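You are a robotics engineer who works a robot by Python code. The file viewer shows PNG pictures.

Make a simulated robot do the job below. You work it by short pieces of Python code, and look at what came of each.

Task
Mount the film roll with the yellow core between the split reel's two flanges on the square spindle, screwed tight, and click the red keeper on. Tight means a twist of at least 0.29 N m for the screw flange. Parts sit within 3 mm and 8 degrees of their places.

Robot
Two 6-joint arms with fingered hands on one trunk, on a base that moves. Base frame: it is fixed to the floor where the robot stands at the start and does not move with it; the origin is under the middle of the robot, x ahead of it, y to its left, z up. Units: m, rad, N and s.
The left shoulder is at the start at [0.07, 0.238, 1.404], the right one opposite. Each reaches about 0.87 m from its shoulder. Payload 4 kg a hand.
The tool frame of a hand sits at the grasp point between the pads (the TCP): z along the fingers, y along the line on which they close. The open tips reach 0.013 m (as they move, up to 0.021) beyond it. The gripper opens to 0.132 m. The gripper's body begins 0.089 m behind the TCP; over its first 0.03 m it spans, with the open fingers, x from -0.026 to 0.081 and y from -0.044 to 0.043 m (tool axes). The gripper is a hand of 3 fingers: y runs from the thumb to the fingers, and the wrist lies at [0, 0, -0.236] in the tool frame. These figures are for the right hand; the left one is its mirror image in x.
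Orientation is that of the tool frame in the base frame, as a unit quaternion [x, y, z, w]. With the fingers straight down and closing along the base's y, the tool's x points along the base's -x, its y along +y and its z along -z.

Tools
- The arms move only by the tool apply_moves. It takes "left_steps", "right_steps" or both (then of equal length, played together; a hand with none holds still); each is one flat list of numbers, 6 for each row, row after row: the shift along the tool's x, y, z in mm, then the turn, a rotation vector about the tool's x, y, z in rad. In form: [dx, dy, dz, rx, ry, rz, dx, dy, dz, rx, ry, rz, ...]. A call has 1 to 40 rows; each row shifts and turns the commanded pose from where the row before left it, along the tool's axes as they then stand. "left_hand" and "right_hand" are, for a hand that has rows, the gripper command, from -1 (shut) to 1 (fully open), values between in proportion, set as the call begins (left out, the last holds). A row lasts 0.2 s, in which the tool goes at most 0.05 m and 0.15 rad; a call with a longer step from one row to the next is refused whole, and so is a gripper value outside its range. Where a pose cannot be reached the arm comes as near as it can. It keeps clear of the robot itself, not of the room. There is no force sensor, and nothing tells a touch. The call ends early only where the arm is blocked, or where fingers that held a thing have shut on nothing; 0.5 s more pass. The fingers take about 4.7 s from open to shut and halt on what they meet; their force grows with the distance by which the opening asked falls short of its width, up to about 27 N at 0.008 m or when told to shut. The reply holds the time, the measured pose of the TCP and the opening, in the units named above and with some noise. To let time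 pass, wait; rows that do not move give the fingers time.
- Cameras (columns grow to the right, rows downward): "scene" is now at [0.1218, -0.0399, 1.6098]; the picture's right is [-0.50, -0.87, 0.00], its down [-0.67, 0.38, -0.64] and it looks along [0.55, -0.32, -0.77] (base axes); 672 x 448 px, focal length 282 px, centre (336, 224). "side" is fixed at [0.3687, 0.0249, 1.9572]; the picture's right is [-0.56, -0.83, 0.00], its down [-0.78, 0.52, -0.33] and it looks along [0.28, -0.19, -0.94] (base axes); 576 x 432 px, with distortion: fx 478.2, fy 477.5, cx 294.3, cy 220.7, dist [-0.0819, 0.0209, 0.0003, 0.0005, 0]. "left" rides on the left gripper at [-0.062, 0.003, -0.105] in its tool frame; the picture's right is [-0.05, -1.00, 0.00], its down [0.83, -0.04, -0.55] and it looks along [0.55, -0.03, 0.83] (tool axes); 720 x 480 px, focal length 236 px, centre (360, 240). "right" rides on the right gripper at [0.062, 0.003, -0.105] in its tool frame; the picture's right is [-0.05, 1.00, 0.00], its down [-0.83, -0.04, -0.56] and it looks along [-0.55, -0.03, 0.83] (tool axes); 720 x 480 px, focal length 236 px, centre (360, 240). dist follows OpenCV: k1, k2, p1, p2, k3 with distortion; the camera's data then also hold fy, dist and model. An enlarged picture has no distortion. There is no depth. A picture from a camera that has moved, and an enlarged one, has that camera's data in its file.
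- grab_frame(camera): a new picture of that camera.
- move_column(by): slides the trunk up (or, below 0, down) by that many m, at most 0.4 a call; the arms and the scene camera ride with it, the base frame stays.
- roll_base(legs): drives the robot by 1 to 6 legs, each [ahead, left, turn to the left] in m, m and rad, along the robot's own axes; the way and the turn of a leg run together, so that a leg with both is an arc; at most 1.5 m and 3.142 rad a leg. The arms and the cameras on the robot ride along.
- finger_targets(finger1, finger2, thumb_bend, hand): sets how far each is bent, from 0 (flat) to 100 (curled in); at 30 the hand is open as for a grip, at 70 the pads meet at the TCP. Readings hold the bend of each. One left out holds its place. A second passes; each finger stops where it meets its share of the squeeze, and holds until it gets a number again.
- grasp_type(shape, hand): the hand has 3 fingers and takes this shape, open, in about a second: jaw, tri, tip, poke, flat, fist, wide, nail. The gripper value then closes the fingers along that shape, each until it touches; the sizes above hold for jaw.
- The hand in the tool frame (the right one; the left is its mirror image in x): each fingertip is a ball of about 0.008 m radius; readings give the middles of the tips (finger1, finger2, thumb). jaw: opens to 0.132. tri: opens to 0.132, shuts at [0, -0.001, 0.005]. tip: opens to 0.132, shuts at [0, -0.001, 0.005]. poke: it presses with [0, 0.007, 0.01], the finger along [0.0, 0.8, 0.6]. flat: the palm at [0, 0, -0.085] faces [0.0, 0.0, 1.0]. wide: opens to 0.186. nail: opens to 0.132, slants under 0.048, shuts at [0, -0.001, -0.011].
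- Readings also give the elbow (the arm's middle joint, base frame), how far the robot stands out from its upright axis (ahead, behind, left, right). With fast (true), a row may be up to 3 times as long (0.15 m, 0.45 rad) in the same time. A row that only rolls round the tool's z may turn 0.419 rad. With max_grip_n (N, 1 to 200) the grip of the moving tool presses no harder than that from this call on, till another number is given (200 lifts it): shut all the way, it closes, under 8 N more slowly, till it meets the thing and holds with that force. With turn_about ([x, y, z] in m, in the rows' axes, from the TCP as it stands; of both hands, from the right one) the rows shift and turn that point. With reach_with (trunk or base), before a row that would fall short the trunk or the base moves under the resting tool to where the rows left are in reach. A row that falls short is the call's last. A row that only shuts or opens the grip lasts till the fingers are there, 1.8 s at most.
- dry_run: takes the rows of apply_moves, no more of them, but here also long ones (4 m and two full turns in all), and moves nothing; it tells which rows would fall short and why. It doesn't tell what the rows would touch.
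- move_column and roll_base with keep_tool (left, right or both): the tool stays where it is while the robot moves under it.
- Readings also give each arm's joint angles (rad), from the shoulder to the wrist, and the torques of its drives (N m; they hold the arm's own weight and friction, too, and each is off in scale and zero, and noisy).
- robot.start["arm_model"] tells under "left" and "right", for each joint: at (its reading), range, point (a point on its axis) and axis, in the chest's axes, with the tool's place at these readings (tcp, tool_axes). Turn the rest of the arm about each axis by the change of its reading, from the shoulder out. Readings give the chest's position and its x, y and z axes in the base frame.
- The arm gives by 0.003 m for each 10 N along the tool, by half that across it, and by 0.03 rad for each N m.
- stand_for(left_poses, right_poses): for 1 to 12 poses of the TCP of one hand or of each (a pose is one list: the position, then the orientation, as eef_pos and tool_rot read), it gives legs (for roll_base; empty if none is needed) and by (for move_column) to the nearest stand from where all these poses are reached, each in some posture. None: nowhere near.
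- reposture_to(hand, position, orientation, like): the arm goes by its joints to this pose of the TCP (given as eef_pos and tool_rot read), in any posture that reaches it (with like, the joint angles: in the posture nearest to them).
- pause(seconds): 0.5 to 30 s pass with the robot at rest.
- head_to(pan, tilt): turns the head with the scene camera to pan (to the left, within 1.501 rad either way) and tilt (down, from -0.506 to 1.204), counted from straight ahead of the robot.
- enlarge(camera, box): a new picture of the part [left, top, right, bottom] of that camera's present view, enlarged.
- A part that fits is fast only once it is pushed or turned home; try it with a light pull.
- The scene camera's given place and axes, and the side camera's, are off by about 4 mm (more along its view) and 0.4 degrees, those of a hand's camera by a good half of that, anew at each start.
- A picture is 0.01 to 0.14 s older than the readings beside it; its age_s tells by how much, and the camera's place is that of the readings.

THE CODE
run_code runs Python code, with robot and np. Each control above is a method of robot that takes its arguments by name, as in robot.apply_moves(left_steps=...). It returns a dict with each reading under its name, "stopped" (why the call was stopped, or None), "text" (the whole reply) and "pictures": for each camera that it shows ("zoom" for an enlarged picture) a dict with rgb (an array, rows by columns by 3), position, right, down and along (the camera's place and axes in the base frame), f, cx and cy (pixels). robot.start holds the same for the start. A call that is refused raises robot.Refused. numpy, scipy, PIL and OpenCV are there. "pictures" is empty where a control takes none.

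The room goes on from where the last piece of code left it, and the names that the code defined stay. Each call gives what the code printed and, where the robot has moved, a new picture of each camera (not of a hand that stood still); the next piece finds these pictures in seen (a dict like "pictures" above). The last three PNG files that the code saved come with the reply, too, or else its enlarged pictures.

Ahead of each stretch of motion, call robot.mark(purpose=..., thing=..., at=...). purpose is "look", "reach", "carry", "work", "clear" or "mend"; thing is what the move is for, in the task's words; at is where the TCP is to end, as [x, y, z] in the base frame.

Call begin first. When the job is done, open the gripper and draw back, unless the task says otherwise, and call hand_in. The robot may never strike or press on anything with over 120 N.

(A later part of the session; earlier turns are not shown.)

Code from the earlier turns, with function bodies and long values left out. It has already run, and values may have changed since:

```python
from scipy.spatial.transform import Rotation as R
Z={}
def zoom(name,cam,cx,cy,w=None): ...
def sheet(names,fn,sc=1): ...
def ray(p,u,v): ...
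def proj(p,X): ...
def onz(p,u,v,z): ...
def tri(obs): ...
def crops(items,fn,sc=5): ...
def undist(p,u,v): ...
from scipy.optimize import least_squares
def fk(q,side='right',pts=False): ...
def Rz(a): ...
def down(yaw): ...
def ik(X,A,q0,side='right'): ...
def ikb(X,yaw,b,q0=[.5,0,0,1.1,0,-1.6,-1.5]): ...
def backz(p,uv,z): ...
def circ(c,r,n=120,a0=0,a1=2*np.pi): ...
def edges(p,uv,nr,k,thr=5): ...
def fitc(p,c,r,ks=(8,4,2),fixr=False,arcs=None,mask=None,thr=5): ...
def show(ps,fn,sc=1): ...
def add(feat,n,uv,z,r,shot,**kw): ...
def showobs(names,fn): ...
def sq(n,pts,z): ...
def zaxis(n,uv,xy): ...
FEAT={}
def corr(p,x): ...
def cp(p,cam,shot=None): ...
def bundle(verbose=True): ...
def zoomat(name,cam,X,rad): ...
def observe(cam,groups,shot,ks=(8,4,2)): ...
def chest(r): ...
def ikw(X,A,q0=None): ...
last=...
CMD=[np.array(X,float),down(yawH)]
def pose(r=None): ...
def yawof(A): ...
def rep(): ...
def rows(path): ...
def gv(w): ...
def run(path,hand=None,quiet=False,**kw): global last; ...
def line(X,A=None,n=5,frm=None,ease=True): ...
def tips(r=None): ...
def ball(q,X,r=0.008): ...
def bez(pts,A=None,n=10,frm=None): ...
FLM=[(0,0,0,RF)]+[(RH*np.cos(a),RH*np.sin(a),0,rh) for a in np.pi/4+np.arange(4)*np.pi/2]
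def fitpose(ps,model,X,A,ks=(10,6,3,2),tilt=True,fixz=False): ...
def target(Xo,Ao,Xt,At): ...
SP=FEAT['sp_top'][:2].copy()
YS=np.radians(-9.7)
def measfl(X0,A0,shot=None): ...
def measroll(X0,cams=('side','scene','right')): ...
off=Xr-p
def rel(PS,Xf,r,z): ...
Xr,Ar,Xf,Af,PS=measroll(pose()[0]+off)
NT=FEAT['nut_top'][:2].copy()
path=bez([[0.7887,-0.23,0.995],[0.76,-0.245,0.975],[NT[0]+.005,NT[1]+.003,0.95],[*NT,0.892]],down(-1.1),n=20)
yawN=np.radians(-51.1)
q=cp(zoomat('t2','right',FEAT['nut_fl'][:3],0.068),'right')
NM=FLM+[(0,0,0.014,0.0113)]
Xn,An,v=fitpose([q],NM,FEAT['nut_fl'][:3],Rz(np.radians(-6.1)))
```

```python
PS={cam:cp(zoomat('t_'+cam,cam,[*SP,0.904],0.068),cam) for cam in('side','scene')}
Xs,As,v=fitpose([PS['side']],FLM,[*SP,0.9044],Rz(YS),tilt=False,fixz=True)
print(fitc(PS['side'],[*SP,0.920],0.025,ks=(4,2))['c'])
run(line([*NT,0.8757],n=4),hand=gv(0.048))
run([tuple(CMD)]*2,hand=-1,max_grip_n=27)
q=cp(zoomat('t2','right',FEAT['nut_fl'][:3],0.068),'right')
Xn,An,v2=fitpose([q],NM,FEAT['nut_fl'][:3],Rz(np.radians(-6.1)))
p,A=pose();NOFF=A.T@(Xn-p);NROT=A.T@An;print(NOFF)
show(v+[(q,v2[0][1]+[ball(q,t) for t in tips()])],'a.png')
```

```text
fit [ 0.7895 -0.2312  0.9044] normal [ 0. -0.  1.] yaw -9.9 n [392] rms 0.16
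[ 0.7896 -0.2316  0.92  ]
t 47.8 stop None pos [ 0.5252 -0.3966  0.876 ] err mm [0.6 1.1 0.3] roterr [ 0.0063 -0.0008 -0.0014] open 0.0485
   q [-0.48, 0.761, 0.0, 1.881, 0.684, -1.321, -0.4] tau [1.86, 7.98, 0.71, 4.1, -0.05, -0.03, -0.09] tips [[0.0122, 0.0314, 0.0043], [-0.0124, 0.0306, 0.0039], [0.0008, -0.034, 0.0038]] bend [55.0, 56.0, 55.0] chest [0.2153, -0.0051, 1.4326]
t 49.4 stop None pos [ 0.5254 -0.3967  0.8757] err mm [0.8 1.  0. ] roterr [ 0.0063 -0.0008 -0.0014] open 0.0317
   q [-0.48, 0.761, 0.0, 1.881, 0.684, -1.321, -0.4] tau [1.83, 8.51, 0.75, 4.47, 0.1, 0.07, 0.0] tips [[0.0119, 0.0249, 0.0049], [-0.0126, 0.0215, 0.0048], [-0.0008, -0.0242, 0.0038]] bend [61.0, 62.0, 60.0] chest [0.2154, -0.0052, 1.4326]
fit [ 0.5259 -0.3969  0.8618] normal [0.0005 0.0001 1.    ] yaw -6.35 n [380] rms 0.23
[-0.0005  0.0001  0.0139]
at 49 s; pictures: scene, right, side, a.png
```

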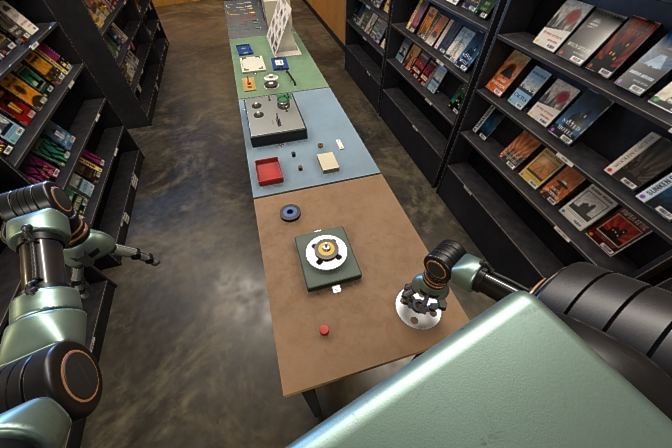

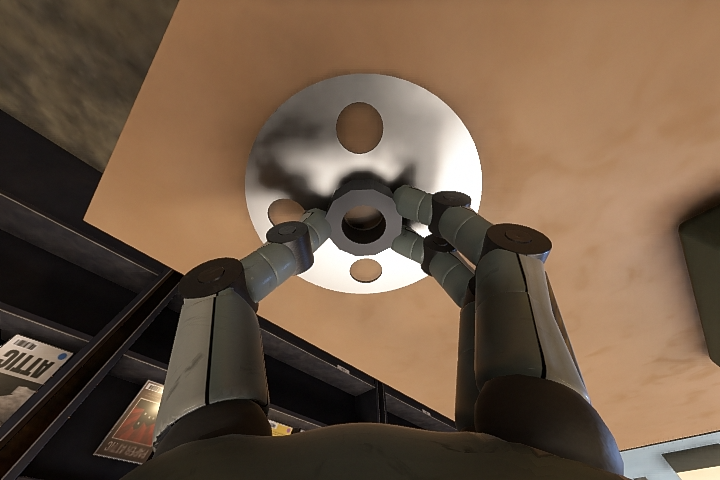

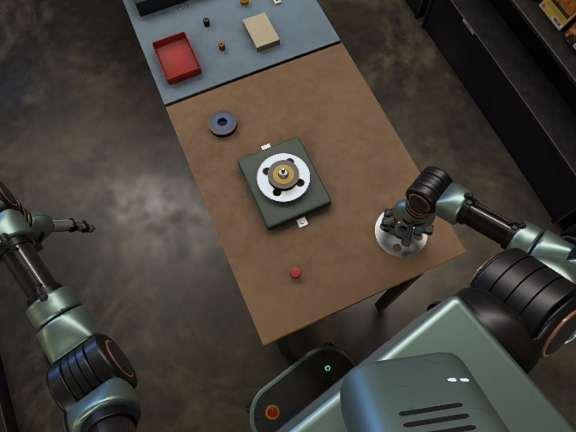

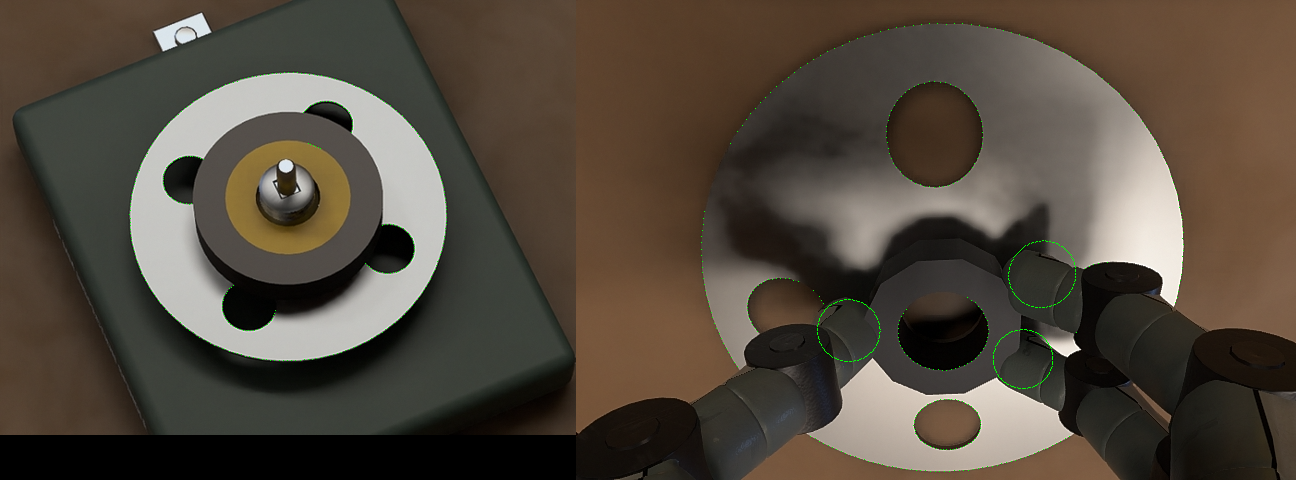

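```python
HB=np.array([0.7892,-0.2312]);yaw0=1.33
path=bez([[*NT,0.93],[0.60,-0.35,0.99],[0.75,-0.255,1.0],[*HB,0.997],[*HB,0.997],[*HB,0.99],[*HB,0.953]],down(yaw0),n=21)
q=None
for X_,A_ in path: q=ikw(X_,A_,q)[0];print(X_,round(np.linalg.norm(X_[:2]-HB),4),q)
ok=all(X_[2]>0.974 or not(0.003<np.linalg.norm(X_[:2]-HB)<0.075) for X_,A_ in path)
print(ok)
def measnut(cams=('side','scene','right')):
    p,A=pose();X0=p+A@NOFF
    PS={cam:cp(zoomat('t_'+cam,cam,X0,0.068),cam,4 if cam=='scene' else None) for cam in cams}
    Xr,Ar,v1=fitpose([PS['right']],NM,X0,A@NROT)
    Xf,Af,v2=fitpose([PS['side'],PS['scene']],NM,Xr,Ar)
    print('in tool',A.T@(Xr-p),'slip',R.from_matrix(A.T@Ar@NROT.T).as_rotvec().round(4))
    show(v1+v2,'a.png');return Xr,Ar,Xf,Af,PS
if ok:
    robot.mark(purpose='carry',thing='screw flange',at=[float(HB[0]),float(HB[1]),0.943])
    run(path)
    Xr,Ar,Xf,Af,PS=measnut()
```

```text
[ 0.5255 -0.3972  0.8845] 0.3116 [-0.4725  0.7712  0.      1.8962  0.691  -1.3422 -0.4405]
[ 0.5288 -0.395   0.8955] 0.3076 [-0.4704  0.7965  0.      1.9253  0.7098 -1.3611 -0.4824]
[ 0.5355 -0.3908  0.9075] 0.2998 [-0.4516  0.8081  0.      1.9512  0.7216 -1.3961 -0.545 ]
[ 0.5453 -0.3847  0.9193] 0.2882 [-0.4138  0.7986  0.      1.97    0.722  -1.4488 -0.6319]
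[ 0.5577 -0.3768  0.9305] 0.2734 [-0.3591  0.7667  0.      1.9797  0.7082 -1.517  -0.7427]
[ 0.5724 -0.3675  0.9408] 0.2561 [-0.2916  0.7154  0.      1.9796  0.6795 -1.595  -0.8747]
[ 0.5887 -0.3572  0.9501] 0.2367 [-0.2163  0.6501  0.      1.9692  0.6365 -1.6753 -1.0238]
[ 0.6065 -0.346   0.9586] 0.2158 [-0.1377  0.5769  0.      1.9488  0.5813 -1.7512 -1.1858]
[ 0.6251 -0.3342  0.9661] 0.1937 [-0.0588  0.501   0.      1.9186  0.517  -1.817  -1.3563]
[ 0.6445 -0.322   0.9726] 0.1709 [ 0.0181  0.4266  0.      1.8793  0.4474 -1.8694 -1.5308]
[ 0.6641 -0.3096  0.9783] 0.1476 [ 0.092   0.3565  0.      1.8317  0.3768 -1.9071 -1.7046]
[ 0.6838 -0.2972  0.9831] 0.1243 [ 0.1624  0.2926  0.      1.7766  0.3088 -1.9304 -1.8737]
[ 0.7033 -0.2849  0.9871] 0.1013 [ 0.229   0.2359  0.      1.7152  0.2464 -1.9406 -2.0346]
[ 0.7222 -0.273   0.9902] 0.079 [ 0.2919  0.1866  0.      1.6486  0.1915 -1.9397 -2.185 ]
[ 0.7404 -0.2617  0.9924] 0.0576 [ 0.3511  0.1446  0.      1.578   0.1447 -1.9296 -2.323 ]
[ 0.7574 -0.251   0.9935] 0.0374 [ 0.4063  0.1092  0.      1.5045  0.1062 -1.9117 -2.4476]
[ 0.7731 -0.2412  0.9929] 0.0189 [ 0.4568  0.0802  0.      1.4287  0.0754 -1.8865 -2.5583]
[ 0.786  -0.2332  0.9872] 0.0038 [ 0.4962  0.0582  0.      1.3507  0.053  -1.8477 -2.6547]
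[ 0.7891 -0.2313  0.9736] 0.0002 [ 0.4993  0.0524  0.      1.3027  0.047  -1.8028 -2.7379]
[ 0.7892 -0.2312  0.9619] 0.0 [ 0.4949  0.0511  0.      1.2723  0.0457 -1.768  -2.8065]
[ 0.7892 -0.2312  0.953 ] 0.0 [ 0.4921  0.0503  0.      1.2485  0.0448 -1.7415 -2.8585]
True
t 54.8 stop None pos [ 0.7891 -0.2316  0.954 ] err mm [-0.1 -0.4  1. ] roterr [-0.0031 -0.0025 -0.0058] open 0.0317
   q [0.473, 0.051, 0.0, 1.288, 0.044, -1.754, -2.852] tau [14.8, 1.78, 0.7, 6.56, -0.02, -0.03, -0.06] tips [[0.0125, 0.0235, 0.0047], [-0.0126, 0.0215, 0.0048], [-0.0008, -0.0242, 0.0038]] bend [61.0, 62.0, 60.0] chest [0.2173, -0.0035, 1.4326]
fit [ 0.7882 -0.2321  0.9395] normal [-0.008  0.005  1.   ] yaw 120.9 n [318] rms 0.26
fit [ 0.7883 -0.2331  0.9394] normal [-0.0097  0.0029  0.9999] yaw 121.01 n [270, 351] rms 0.28
in tool [0.0006 0.0008 0.0145] slip [ 0.0009  0.0046 -0.0035]
at 55 s; pictures: scene, right, side, a.png
```

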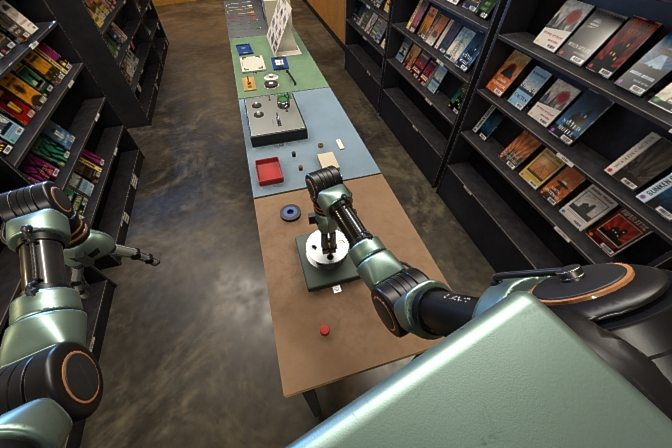

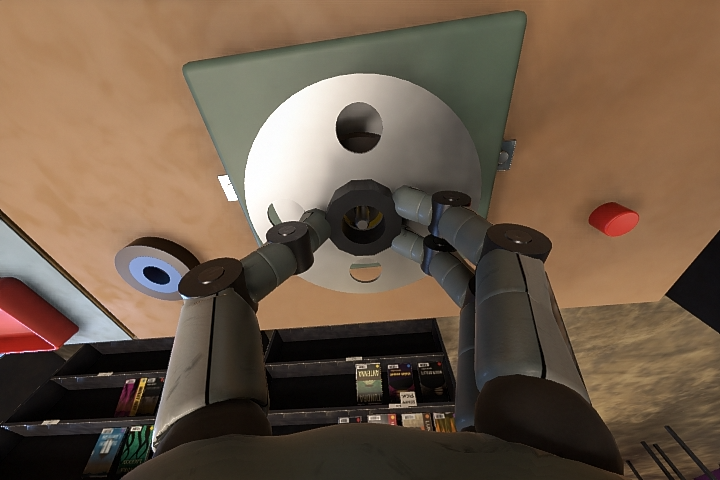

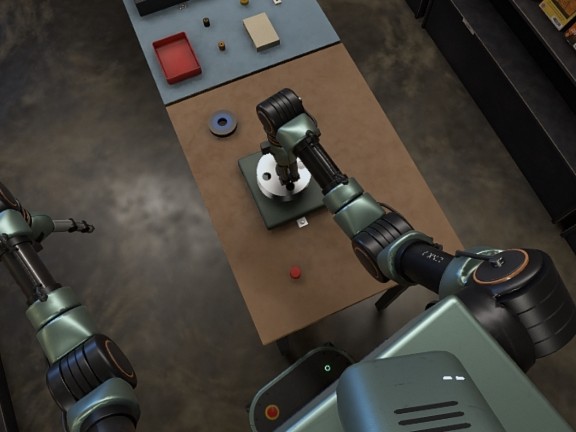

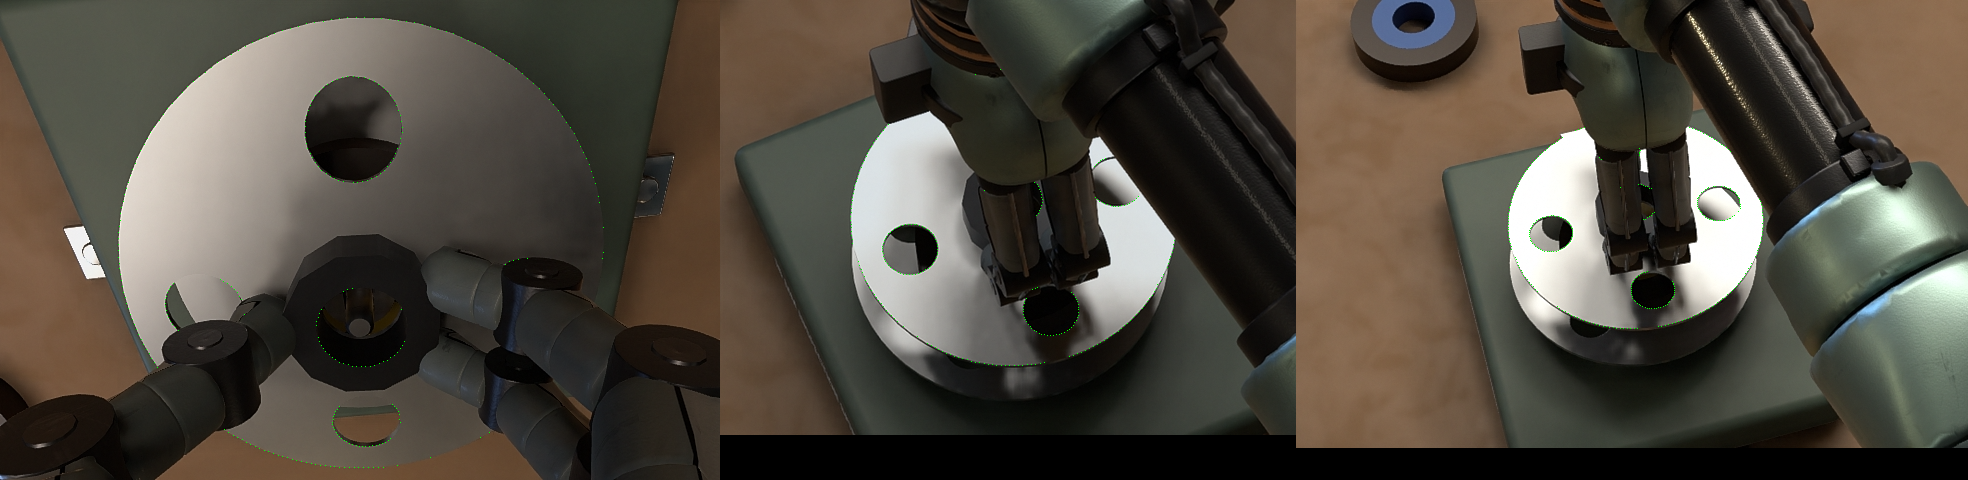

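```python
p,A=pose();NOFF=A.T@(Xr-p);NROT=A.T@Ar
def fz():
    t=last['right_joint torques'];return round((14.6-t[0])/0.51,1),round((6.3-t[3])/0.315,1)
Xt,At=target(Xf+[0,0.0002,0],R.from_matrix([Ar,Af]).mean().as_matrix(),[*HB,0.9345],Rz(np.radians(121)))
path=line(Xt,At,n=2,ease=False);path+=line(Xt-[0,0,0.006],n=4,frm=path[-1],ease=False)
run(path);print('Fz',fz())
Xr,Ar,Xf,Af,PS=measnut()
```

```text
t 56.4 stop None pos [ 0.7916 -0.2294  0.9419] err mm [ 1.4  0.2 -0.2] roterr [-0.0032 -0.0033  0.0034] open 0.0317
   q [0.483, 0.049, 0.0, 1.237, 0.045, -1.723, -2.862] tau [14.43, 1.94, 0.65, 6.02, 0.04, 0.27, -0.09] tips [[0.0125, 0.0235, 0.0047], [-0.0126, 0.0215, 0.0048], [-0.0008, -0.0242, 0.0038]] bend [61.0, 62.0, 60.0] chest [0.2174, -0.0036, 1.4326]
Fz (0.3, 0.9)
fit [ 0.7901 -0.2303  0.928 ] normal [ 0.0008 -0.0008  1.    ] yaw 121.33 n [366] rms 0.27
fit [ 0.7895 -0.2316  0.9282] normal [-0.0015  0.0009  1.    ] yaw 121.42 n [282, 386] rms 0.27
in tool [0.0012 0.0012 0.0139] slip [-0.0012 -0.0017  0.0025]
at 56 s; pictures: scene, right, side, a.png
```

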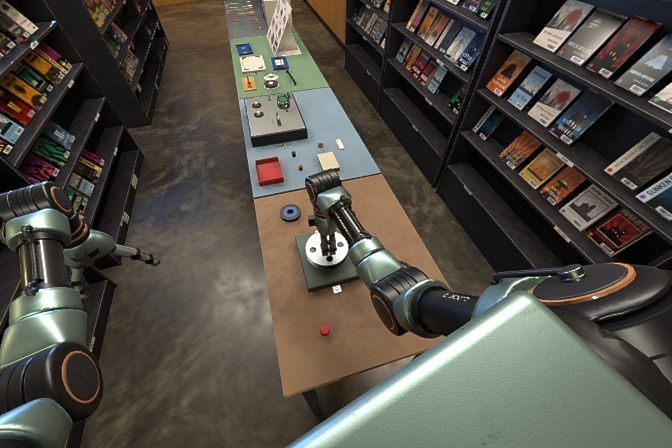

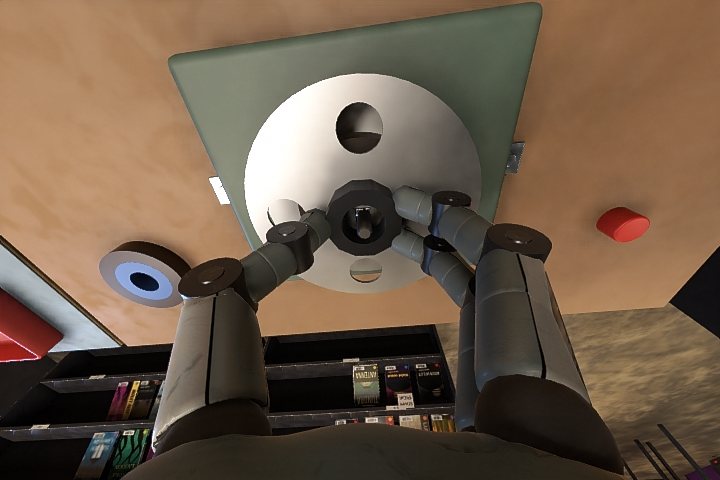

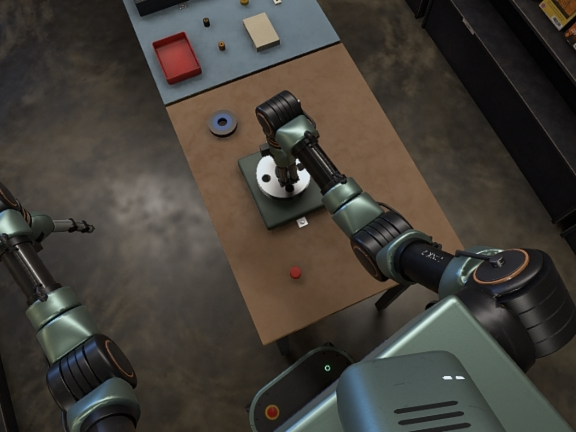

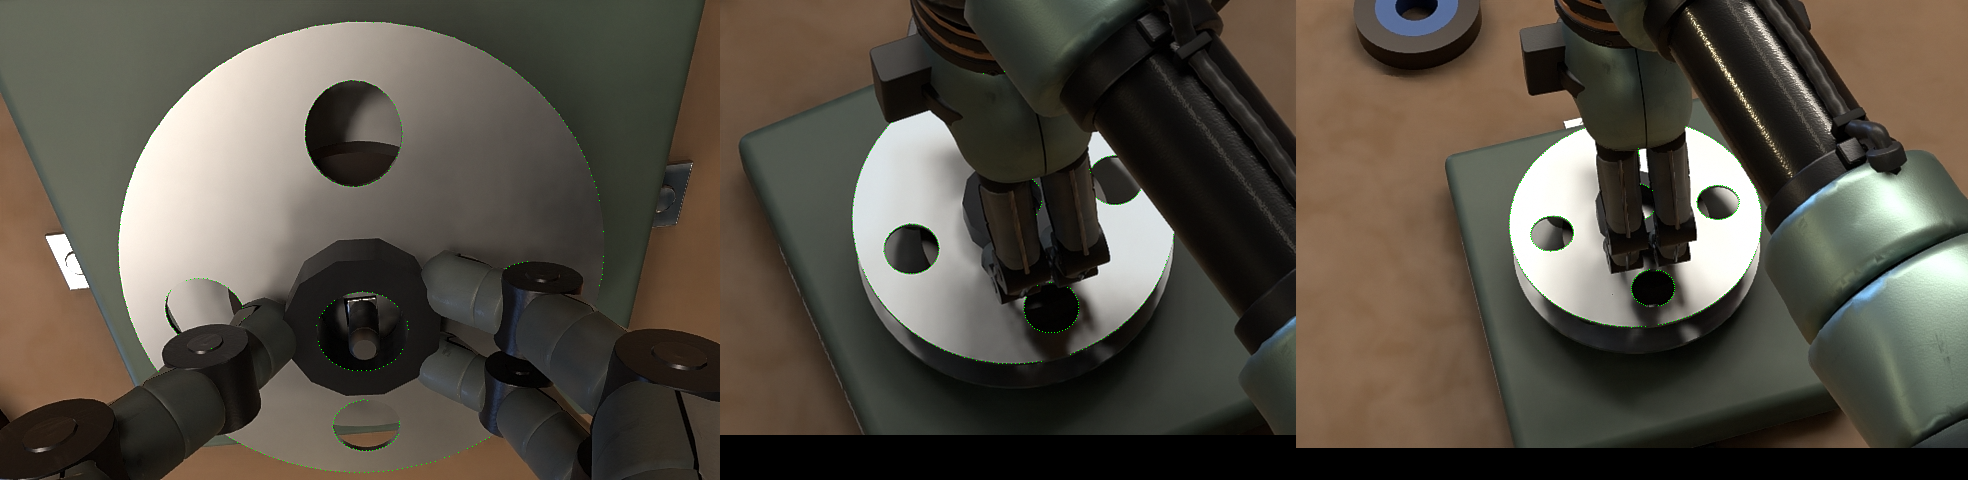

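```python
run(line(CMD[0]+[-0.0003,0.0001,-0.003],n=2,ease=False));print('Fz',fz())
Xr,Ar,Xf,Af,PS=measnut()
```

```text
t 57.1 stop None pos [ 0.7914 -0.2294  0.9418] err mm [1.5 0.1 2.7] roterr [-0.0024 -0.0077  0.0019] open 0.0318
   q [0.483, 0.049, 0.0, 1.232, 0.045, -1.716, -2.862] tau [12.17, 1.8, 0.74, 4.03, -0.07, 0.01, -0.12] tips [[0.0125, 0.0235, 0.0047], [-0.0126, 0.0215, 0.0048], [-0.0008, -0.0242, 0.0038]] bend [61.0, 62.0, 60.0] chest [0.2172, -0.0034, 1.4331]
Fz (4.8, 7.2)
fit [ 0.7894 -0.23    0.9276] normal [-0.001   0.0013  1.    ] yaw 121.37 n [355] rms 0.25
fit [ 0.7895 -0.2316  0.9284] normal [-0.0008  0.0009  1.    ] yaw 121.44 n [278, 383] rms 0.27
in tool [0.001  0.0018 0.0142] slip [-0.003   0.0018  0.0003]
at 57 s; pictures: scene, side, a.png
```

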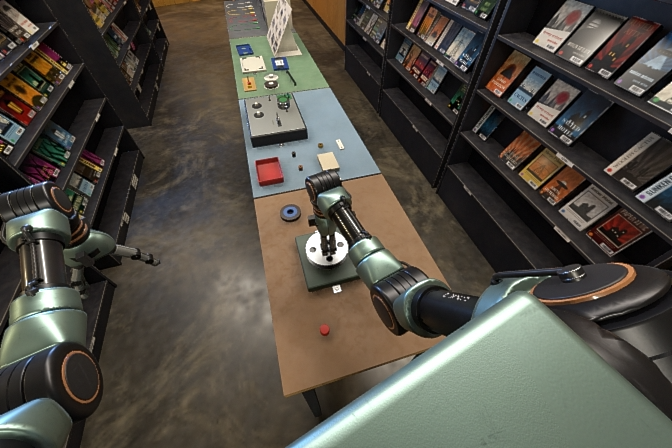

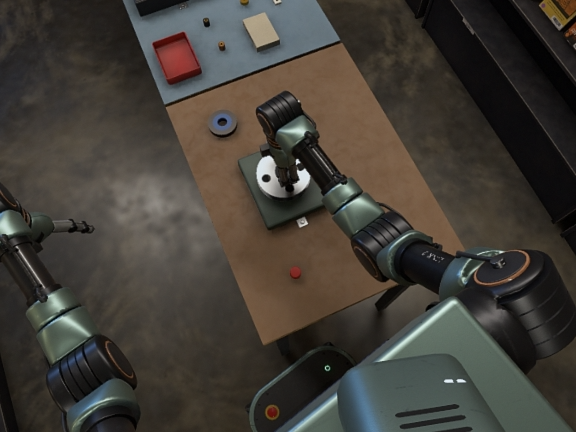

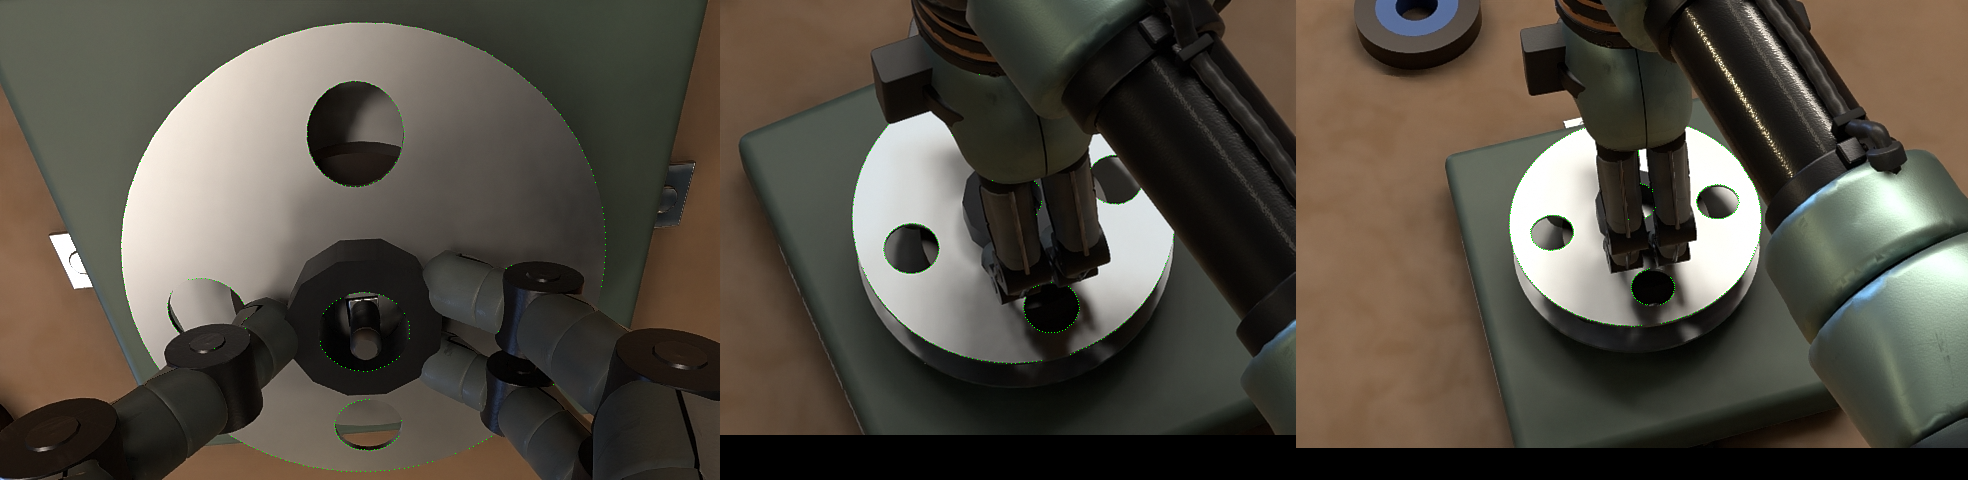

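```python
p,A=pose();NROT=A.T@Ar;NOFF=np.array([0.0008,0.0012,0.0141])
print('nut axis in tool',NROT[:,2])
AX=np.array([0.7894,-0.2310])
YAW=yawof(CMD[1]);print(YAW)
TILT=R.align_vectors([[0,0,1]],[-NROT[:,2]])[0].as_matrix()
def screwpose(yaw,z):
    A=down(yaw)@TILT;o=A@NOFF
    return np.array([AX[0]-o[0],AX[1]-o[1],z]),A
def screw(dyaw,dz,n=None,**kw):
    global YAW
    n=n or int(np.ceil(abs(dyaw)/0.145));z0=CMD[0][2]
    path=[screwpose(YAW+dyaw*i/n,z0+dz*i/n) for i in range(1,n+1)]
    run(path,**kw);YAW+=dyaw;print('YAW',round(YAW,3),'Fz',fz())
def lower(PS):
    # angle of the lower flange is not visible here; use the spindle's square in the hand picture instead
    pass
robot.mark(purpose='work',thing='screw flange',at=[0.789,-0.231,0.938])
screw(-1.74,-0.0002)
Xr,Ar,Xf,Af,PS=measnut()
```

```text
nut axis in tool [-0.0022  0.0029 -1.    ]
1.3307386621914237
t 59.9 stop None pos [ 0.7895 -0.2319  0.9415] err mm [-0.1  0.5  2.6] roterr [0.0017 0.0004 0.0047] open 0.0318
   q [0.475, 0.056, 0.0, 1.244, 0.052, -1.712, -1.127] tau [13.95, 3.64, 0.48, 4.74, -0.58, 0.33, -0.05] tips [[0.0125, 0.0235, 0.0047], [-0.0126, 0.0215, 0.0048], [-0.0008, -0.0242, 0.0038]] bend [61.0, 62.0, 60.0] chest [0.2175, -0.0029, 1.433]
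YAW -0.409 Fz (1.3, 5.0)
fit [ 0.7901 -0.2306  0.9279] normal [ 0.0015 -0.0004  1.    ] yaw 22.18 n [385] rms 0.25
fit [ 0.7896 -0.2317  0.9276] normal [-0.0023 -0.0005  1.    ] yaw 22.68 n [284, 356] rms 0.35
in tool [-0.      0.0014  0.0136] slip [ 0.0017  0.0005 -0.0059]
at 60 s; pictures: scene, right, side, a.png
```

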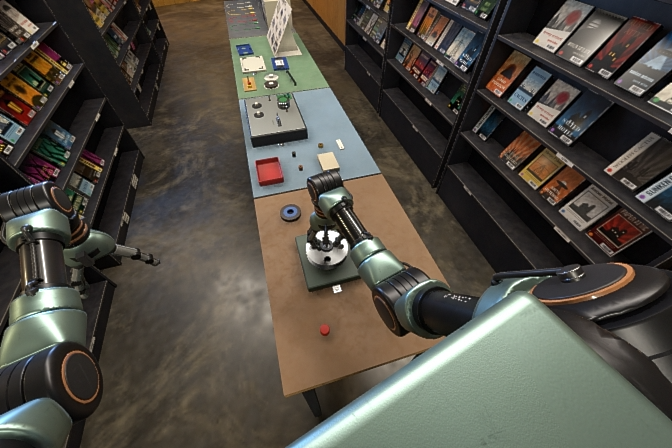

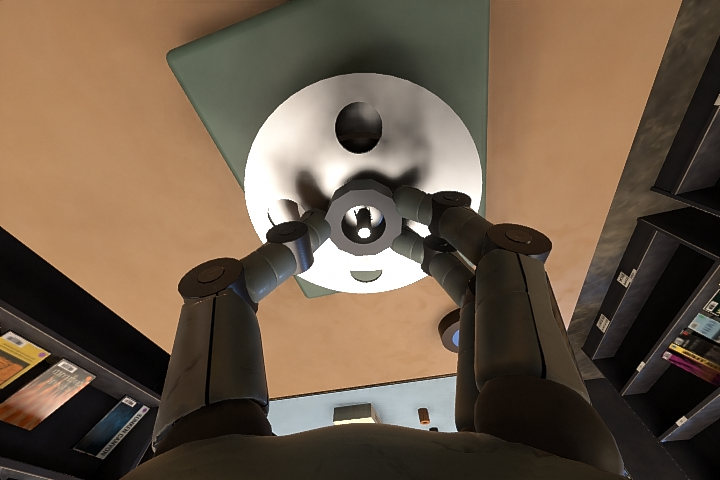

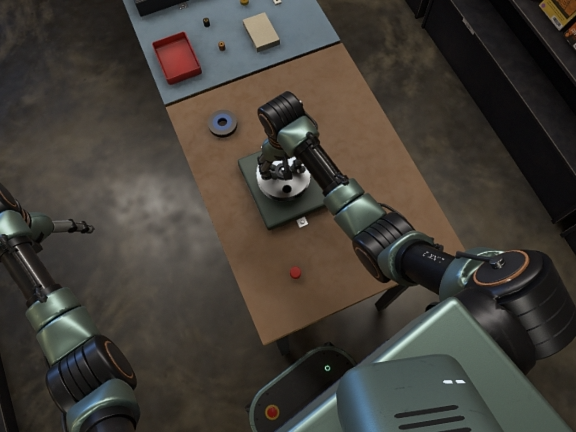

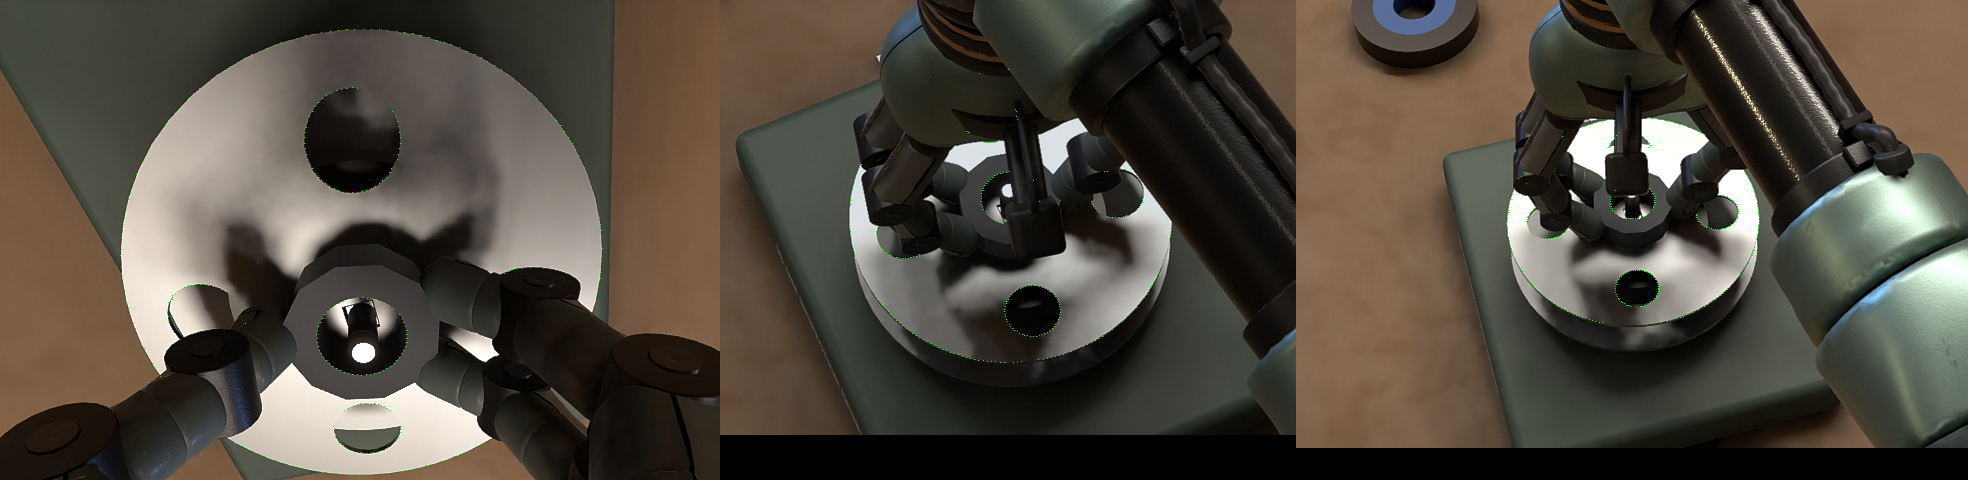

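```python
NOFF=np.array([0.0005,0.0013,0.0141])
screw(-4.02,-0.0014)
Xr,Ar,Xf,Af,PS=measnut()
```

```text
t 65.8 stop None pos [ 0.7895 -0.229   0.941 ] err mm [-1.1  1.2  3.5] roterr [-0.0017 -0.0006 -0.0037] open 0.0318
   q [0.483, 0.049, 0.0, 1.229, 0.045, -1.714, 2.906] tau [14.81, 2.71, 0.75, 5.29, -0.71, 0.49, 0.01] tips [[0.011, 0.0232, 0.0038], [-0.0126, 0.0215, 0.0048], [-0.0008, -0.0242, 0.0038]] bend [61.0, 62.0, 60.0] chest [0.2171, -0.003, 1.433]
YAW -4.429 Fz (-0.4, 3.2)
fit [ 0.7879 -0.2304  0.9263] normal [0.0041 0.0016 1.    ] yaw 151.1 n [328] rms 0.27
fit [ 0.789 -0.231  0.927] normal [ 0.002  -0.0032  1.    ] yaw 152.09 n [312, 309] rms 0.37
in tool [0.0009 0.0018 0.0147] slip [-0.0044 -0.0014 -0.0013]
at 66 s; pictures: scene, right, side, a.png
```

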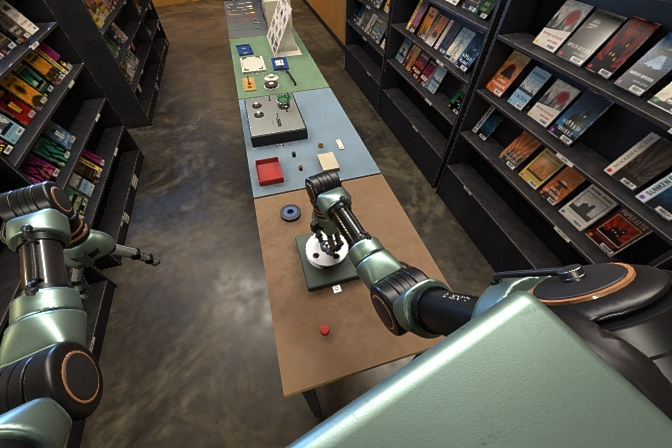

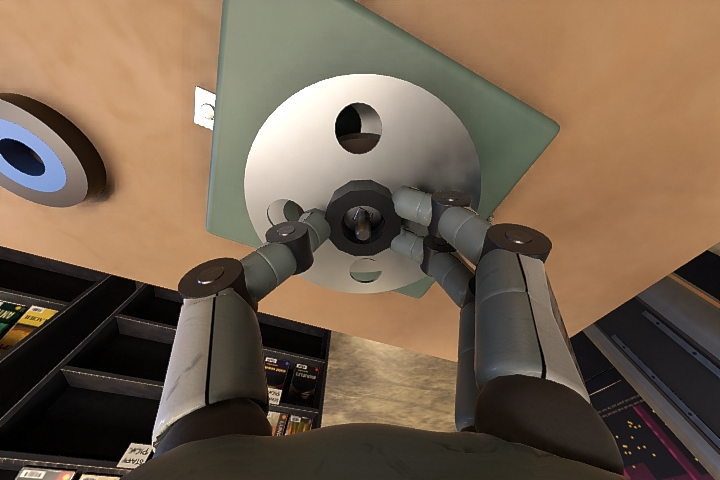

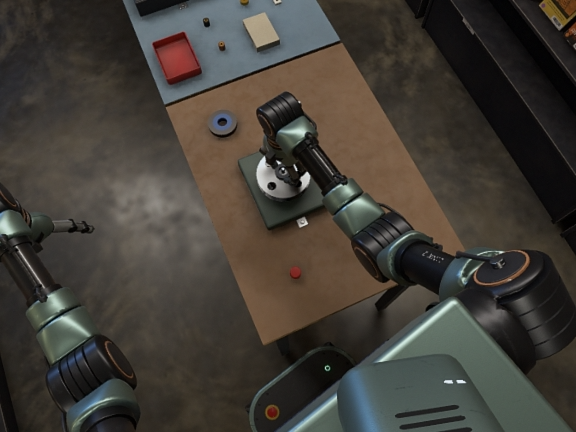

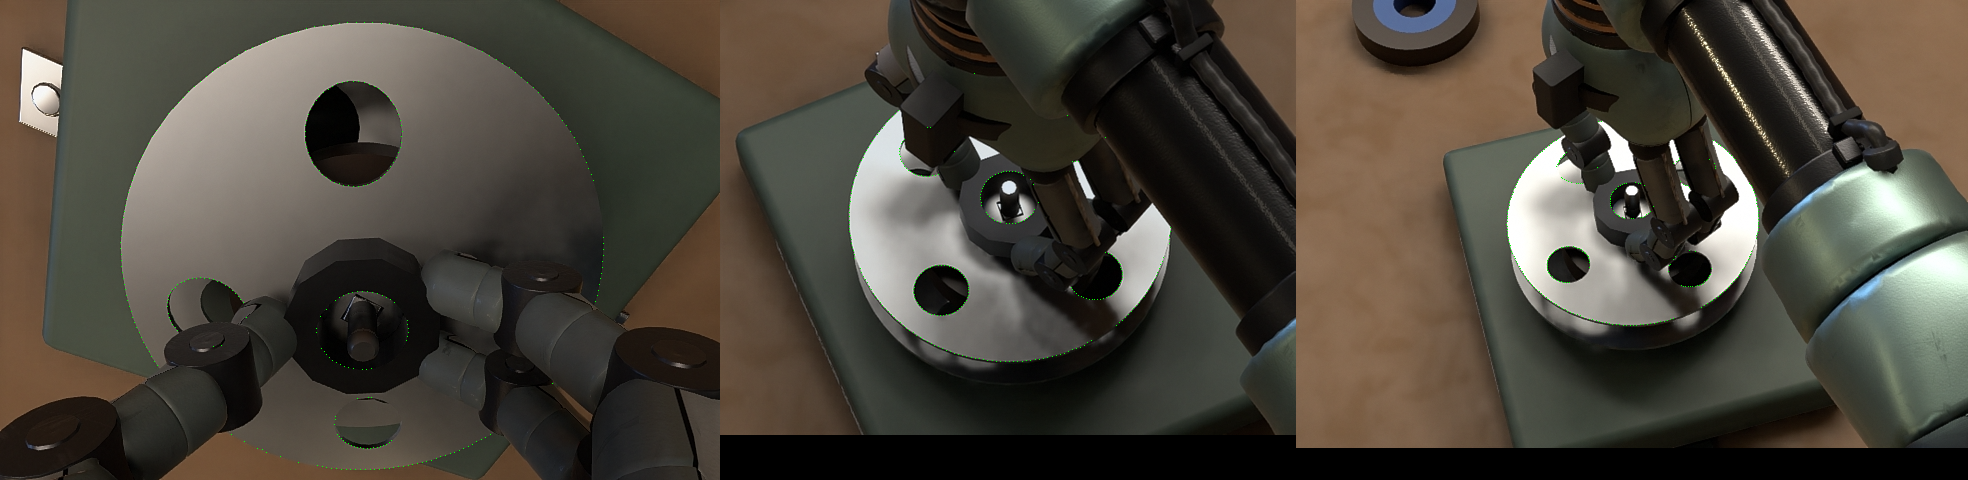

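```python
def regrip(zfl,back=np.radians(330)):
    global YAW
    z=zfl+0.0143
    X,A=screwpose(YAW,z+0.0007)
    run([(CMD[0]+(X-CMD[0])*0.7,A),(X,A),(X,A)],hand=gv(0.049))
    n=int(np.ceil(back/0.415))
    run([(X,A@Rz(-back*i/n)) for i in range(1,n+1)]);YAW+=back
    return z
z=regrip(0.927)
PS={cam:cp(zoomat('t_'+cam,cam,[*SP,0.927],0.068),cam,4 if cam=='scene' else None) for cam in('side','scene','right')}
Xf2,Af2,v=fitpose([PS['side'],PS['scene']],NM,Xf,Af)
Xr2,Ar2,v2=fitpose([PS['right']],NM,Xf2,Af2)
show(v2+v,'a.png')
```

```text
t 66.8 stop None pos [ 0.7906 -0.2312  0.9437] err mm [ 0.  -1.   1.7] roterr [-0.0021  0.0022 -0.0021] open 0.0478
   q [0.483, 0.049, 0.0, 1.241, 0.042, -1.728, 2.902] tau [15.05, 1.09, 0.68, 6.06, -0.01, 0.02, -0.14] tips [[0.0118, 0.0305, 0.0053], [-0.0116, 0.0317, 0.0045], [0.0003, -0.0334, 0.0042]] bend [56.0, 56.0, 56.0] chest [0.2183, -0.0046, 1.4318]
t 70.1 stop None pos [ 0.7905 -0.2303  0.9427] err mm [-0.1 -0.1  0.7] roterr [-0.0003  0.005  -0.0021] open 0.0496
   q [0.483, 0.051, 0.0, 1.237, 0.047, -1.728, -2.857] tau [13.96, 2.01, 0.81, 6.46, 0.03, -0.05, -0.03] tips [[0.0117, 0.0324, 0.0056], [-0.0116, 0.0317, 0.0045], [0.0003, -0.0334, 0.0042]] bend [55.0, 55.0, 55.0] chest [0.2182, -0.0043, 1.4318]
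fit [ 0.7893 -0.2313  0.9264] normal [-0.0003 -0.0016  1.    ] yaw 151.38 n [293, 376] rms 0.3
fit [ 0.789  -0.2296  0.9256] normal [-0.0006  0.0003  1.    ] yaw 151.33 n [392] rms 0.24
at 70 s; pictures: scene, right, side, a.png
```

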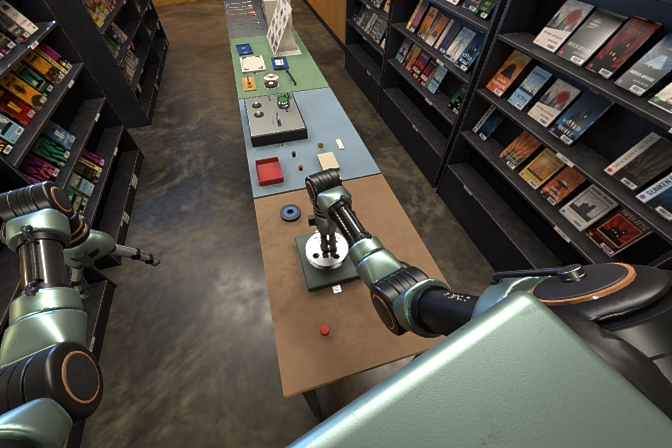

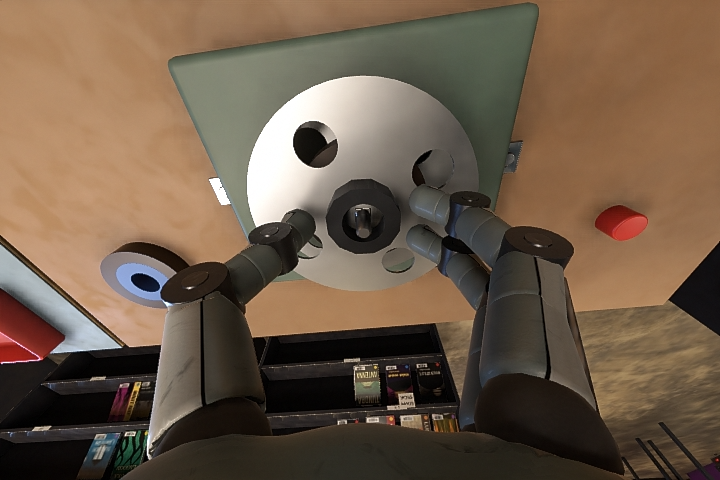

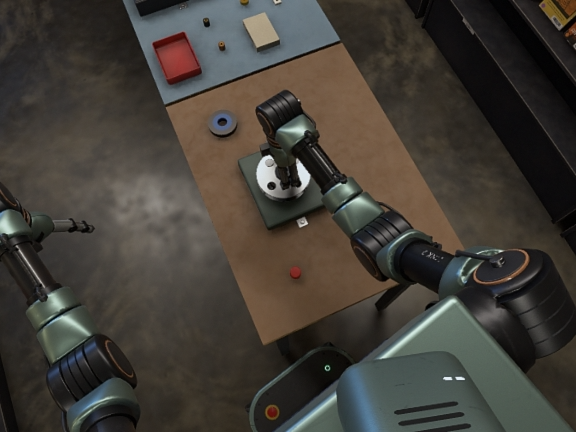

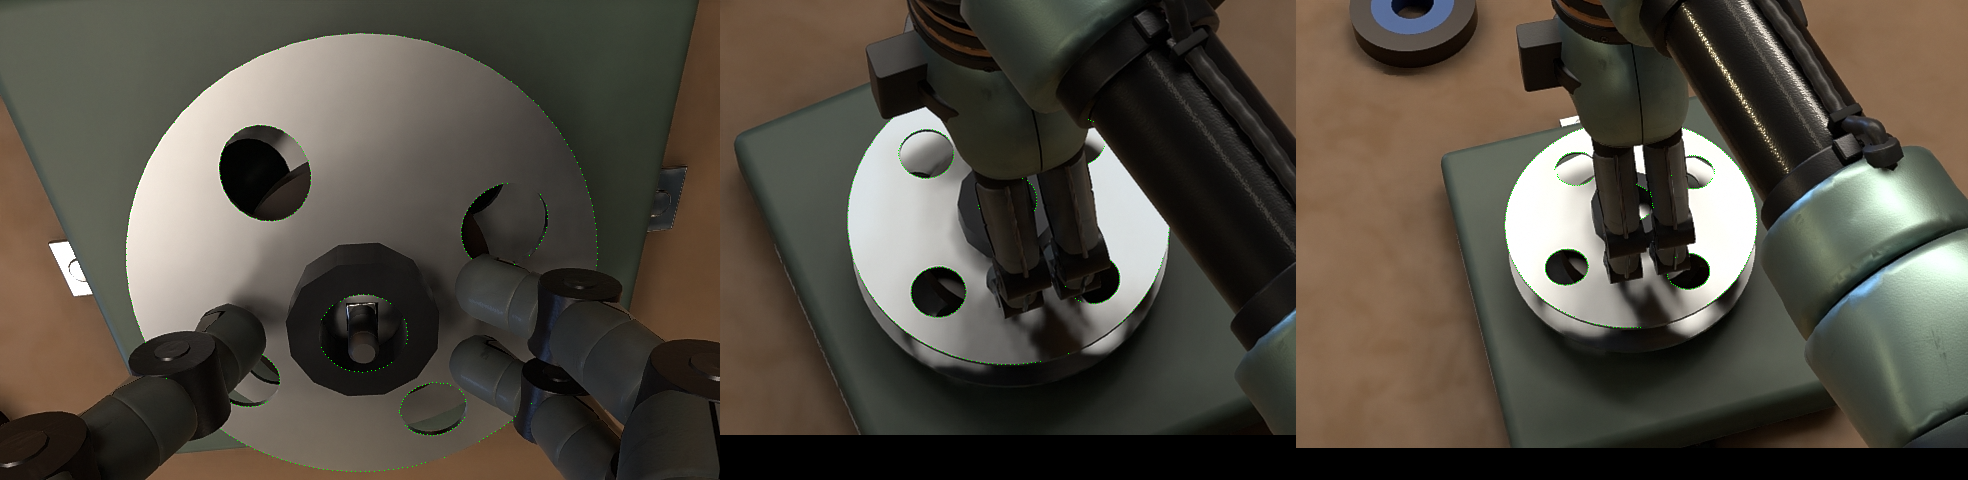

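```python
def grip(zfl):
    X,A=screwpose(YAW,zfl+0.0143)
    run([(X,A)]*4,hand=-1,max_grip_n=27)
def stroke(parts):
    for d in parts:
        screw(-d,-d/(2*np.pi)*0.002)
        if last['stopped'] or last['right_joint torques'][6]>0.15: print('TORQUE');return False
    return True
grip(0.9264)
p,A=pose();NROT=A.T@Ar2
stroke([2.88,2.88])
Xr,Ar,Xf,Af,PS=measnut()
```

```text
t 71.4 stop None pos [ 0.7905 -0.2317  0.9425] err mm [-0.3 -0.8  1.8] roterr [-0.0022  0.0034 -0.0061] open 0.0323
   q [0.485, 0.052, 0.0, 1.232, 0.049, -1.723, -2.854] tau [15.15, 1.29, 0.67, 5.86, 0.1, -0.19, -0.05] tips [[0.0117, 0.0236, 0.0053], [-0.0119, 0.0252, 0.0053], [0.0002, -0.0239, 0.0034]] bend [61.0, 60.0, 61.0] chest [0.2183, -0.0045, 1.4318]
t 75.8 stop None pos [ 0.7866 -0.2301  0.94  ] err mm [-1.5  1.4  0.2] roterr [ 0.0078  0.003  -0.007 ] open 0.032
   q [0.464, 0.052, 0.0, 1.262, 0.052, -1.723, 0.03] tau [17.03, 3.52, 0.72, 8.1, -0.91, 0.57, 0.04] tips [[0.0117, 0.0236, 0.0053], [-0.0125, 0.0235, 0.0051], [0.0002, -0.0232, 0.0036]] bend [61.0, 60.0, 61.0] chest [0.2183, -0.0036, 1.4325]
YAW -1.55 Fz (-4.8, -5.7)
t 80.2 stop None pos [ 0.7919 -0.2307  0.9408] err mm [ 1.3 -0.5  1.9] roterr [ 0.0003  0.0054 -0.0089] open 0.0324
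   q [0.483, 0.049, 0.0, 1.232, 0.045, -1.719, 2.908] tau [15.89, 1.47, 0.55, 6.99, 0.02, -0.69, -0.02] tips [[0.0112, 0.0229, 0.0047], [-0.0125, 0.0235, 0.0051], [0.0002, -0.0232, 0.0036]] bend [61.0, 60.0, 61.0] chest [0.2185, -0.0047, 1.4324]
YAW -4.43 Fz (-2.5, -2.2)
fit [ 0.7889 -0.2295  0.9249] normal [0.0002 0.0002 1.    ] yaw -178.33 n [367] rms 0.27
fit [ 0.7889 -0.231   0.9253] normal [-0.0017 -0.0015  1.    ] yaw -177.89 n [336, 392] rms 0.33
in tool [-0.002   0.0025  0.016 ] slip [ 0.0014  0.0048 -0.0091]
at 80 s; pictures: scene, right, side, a.png
```

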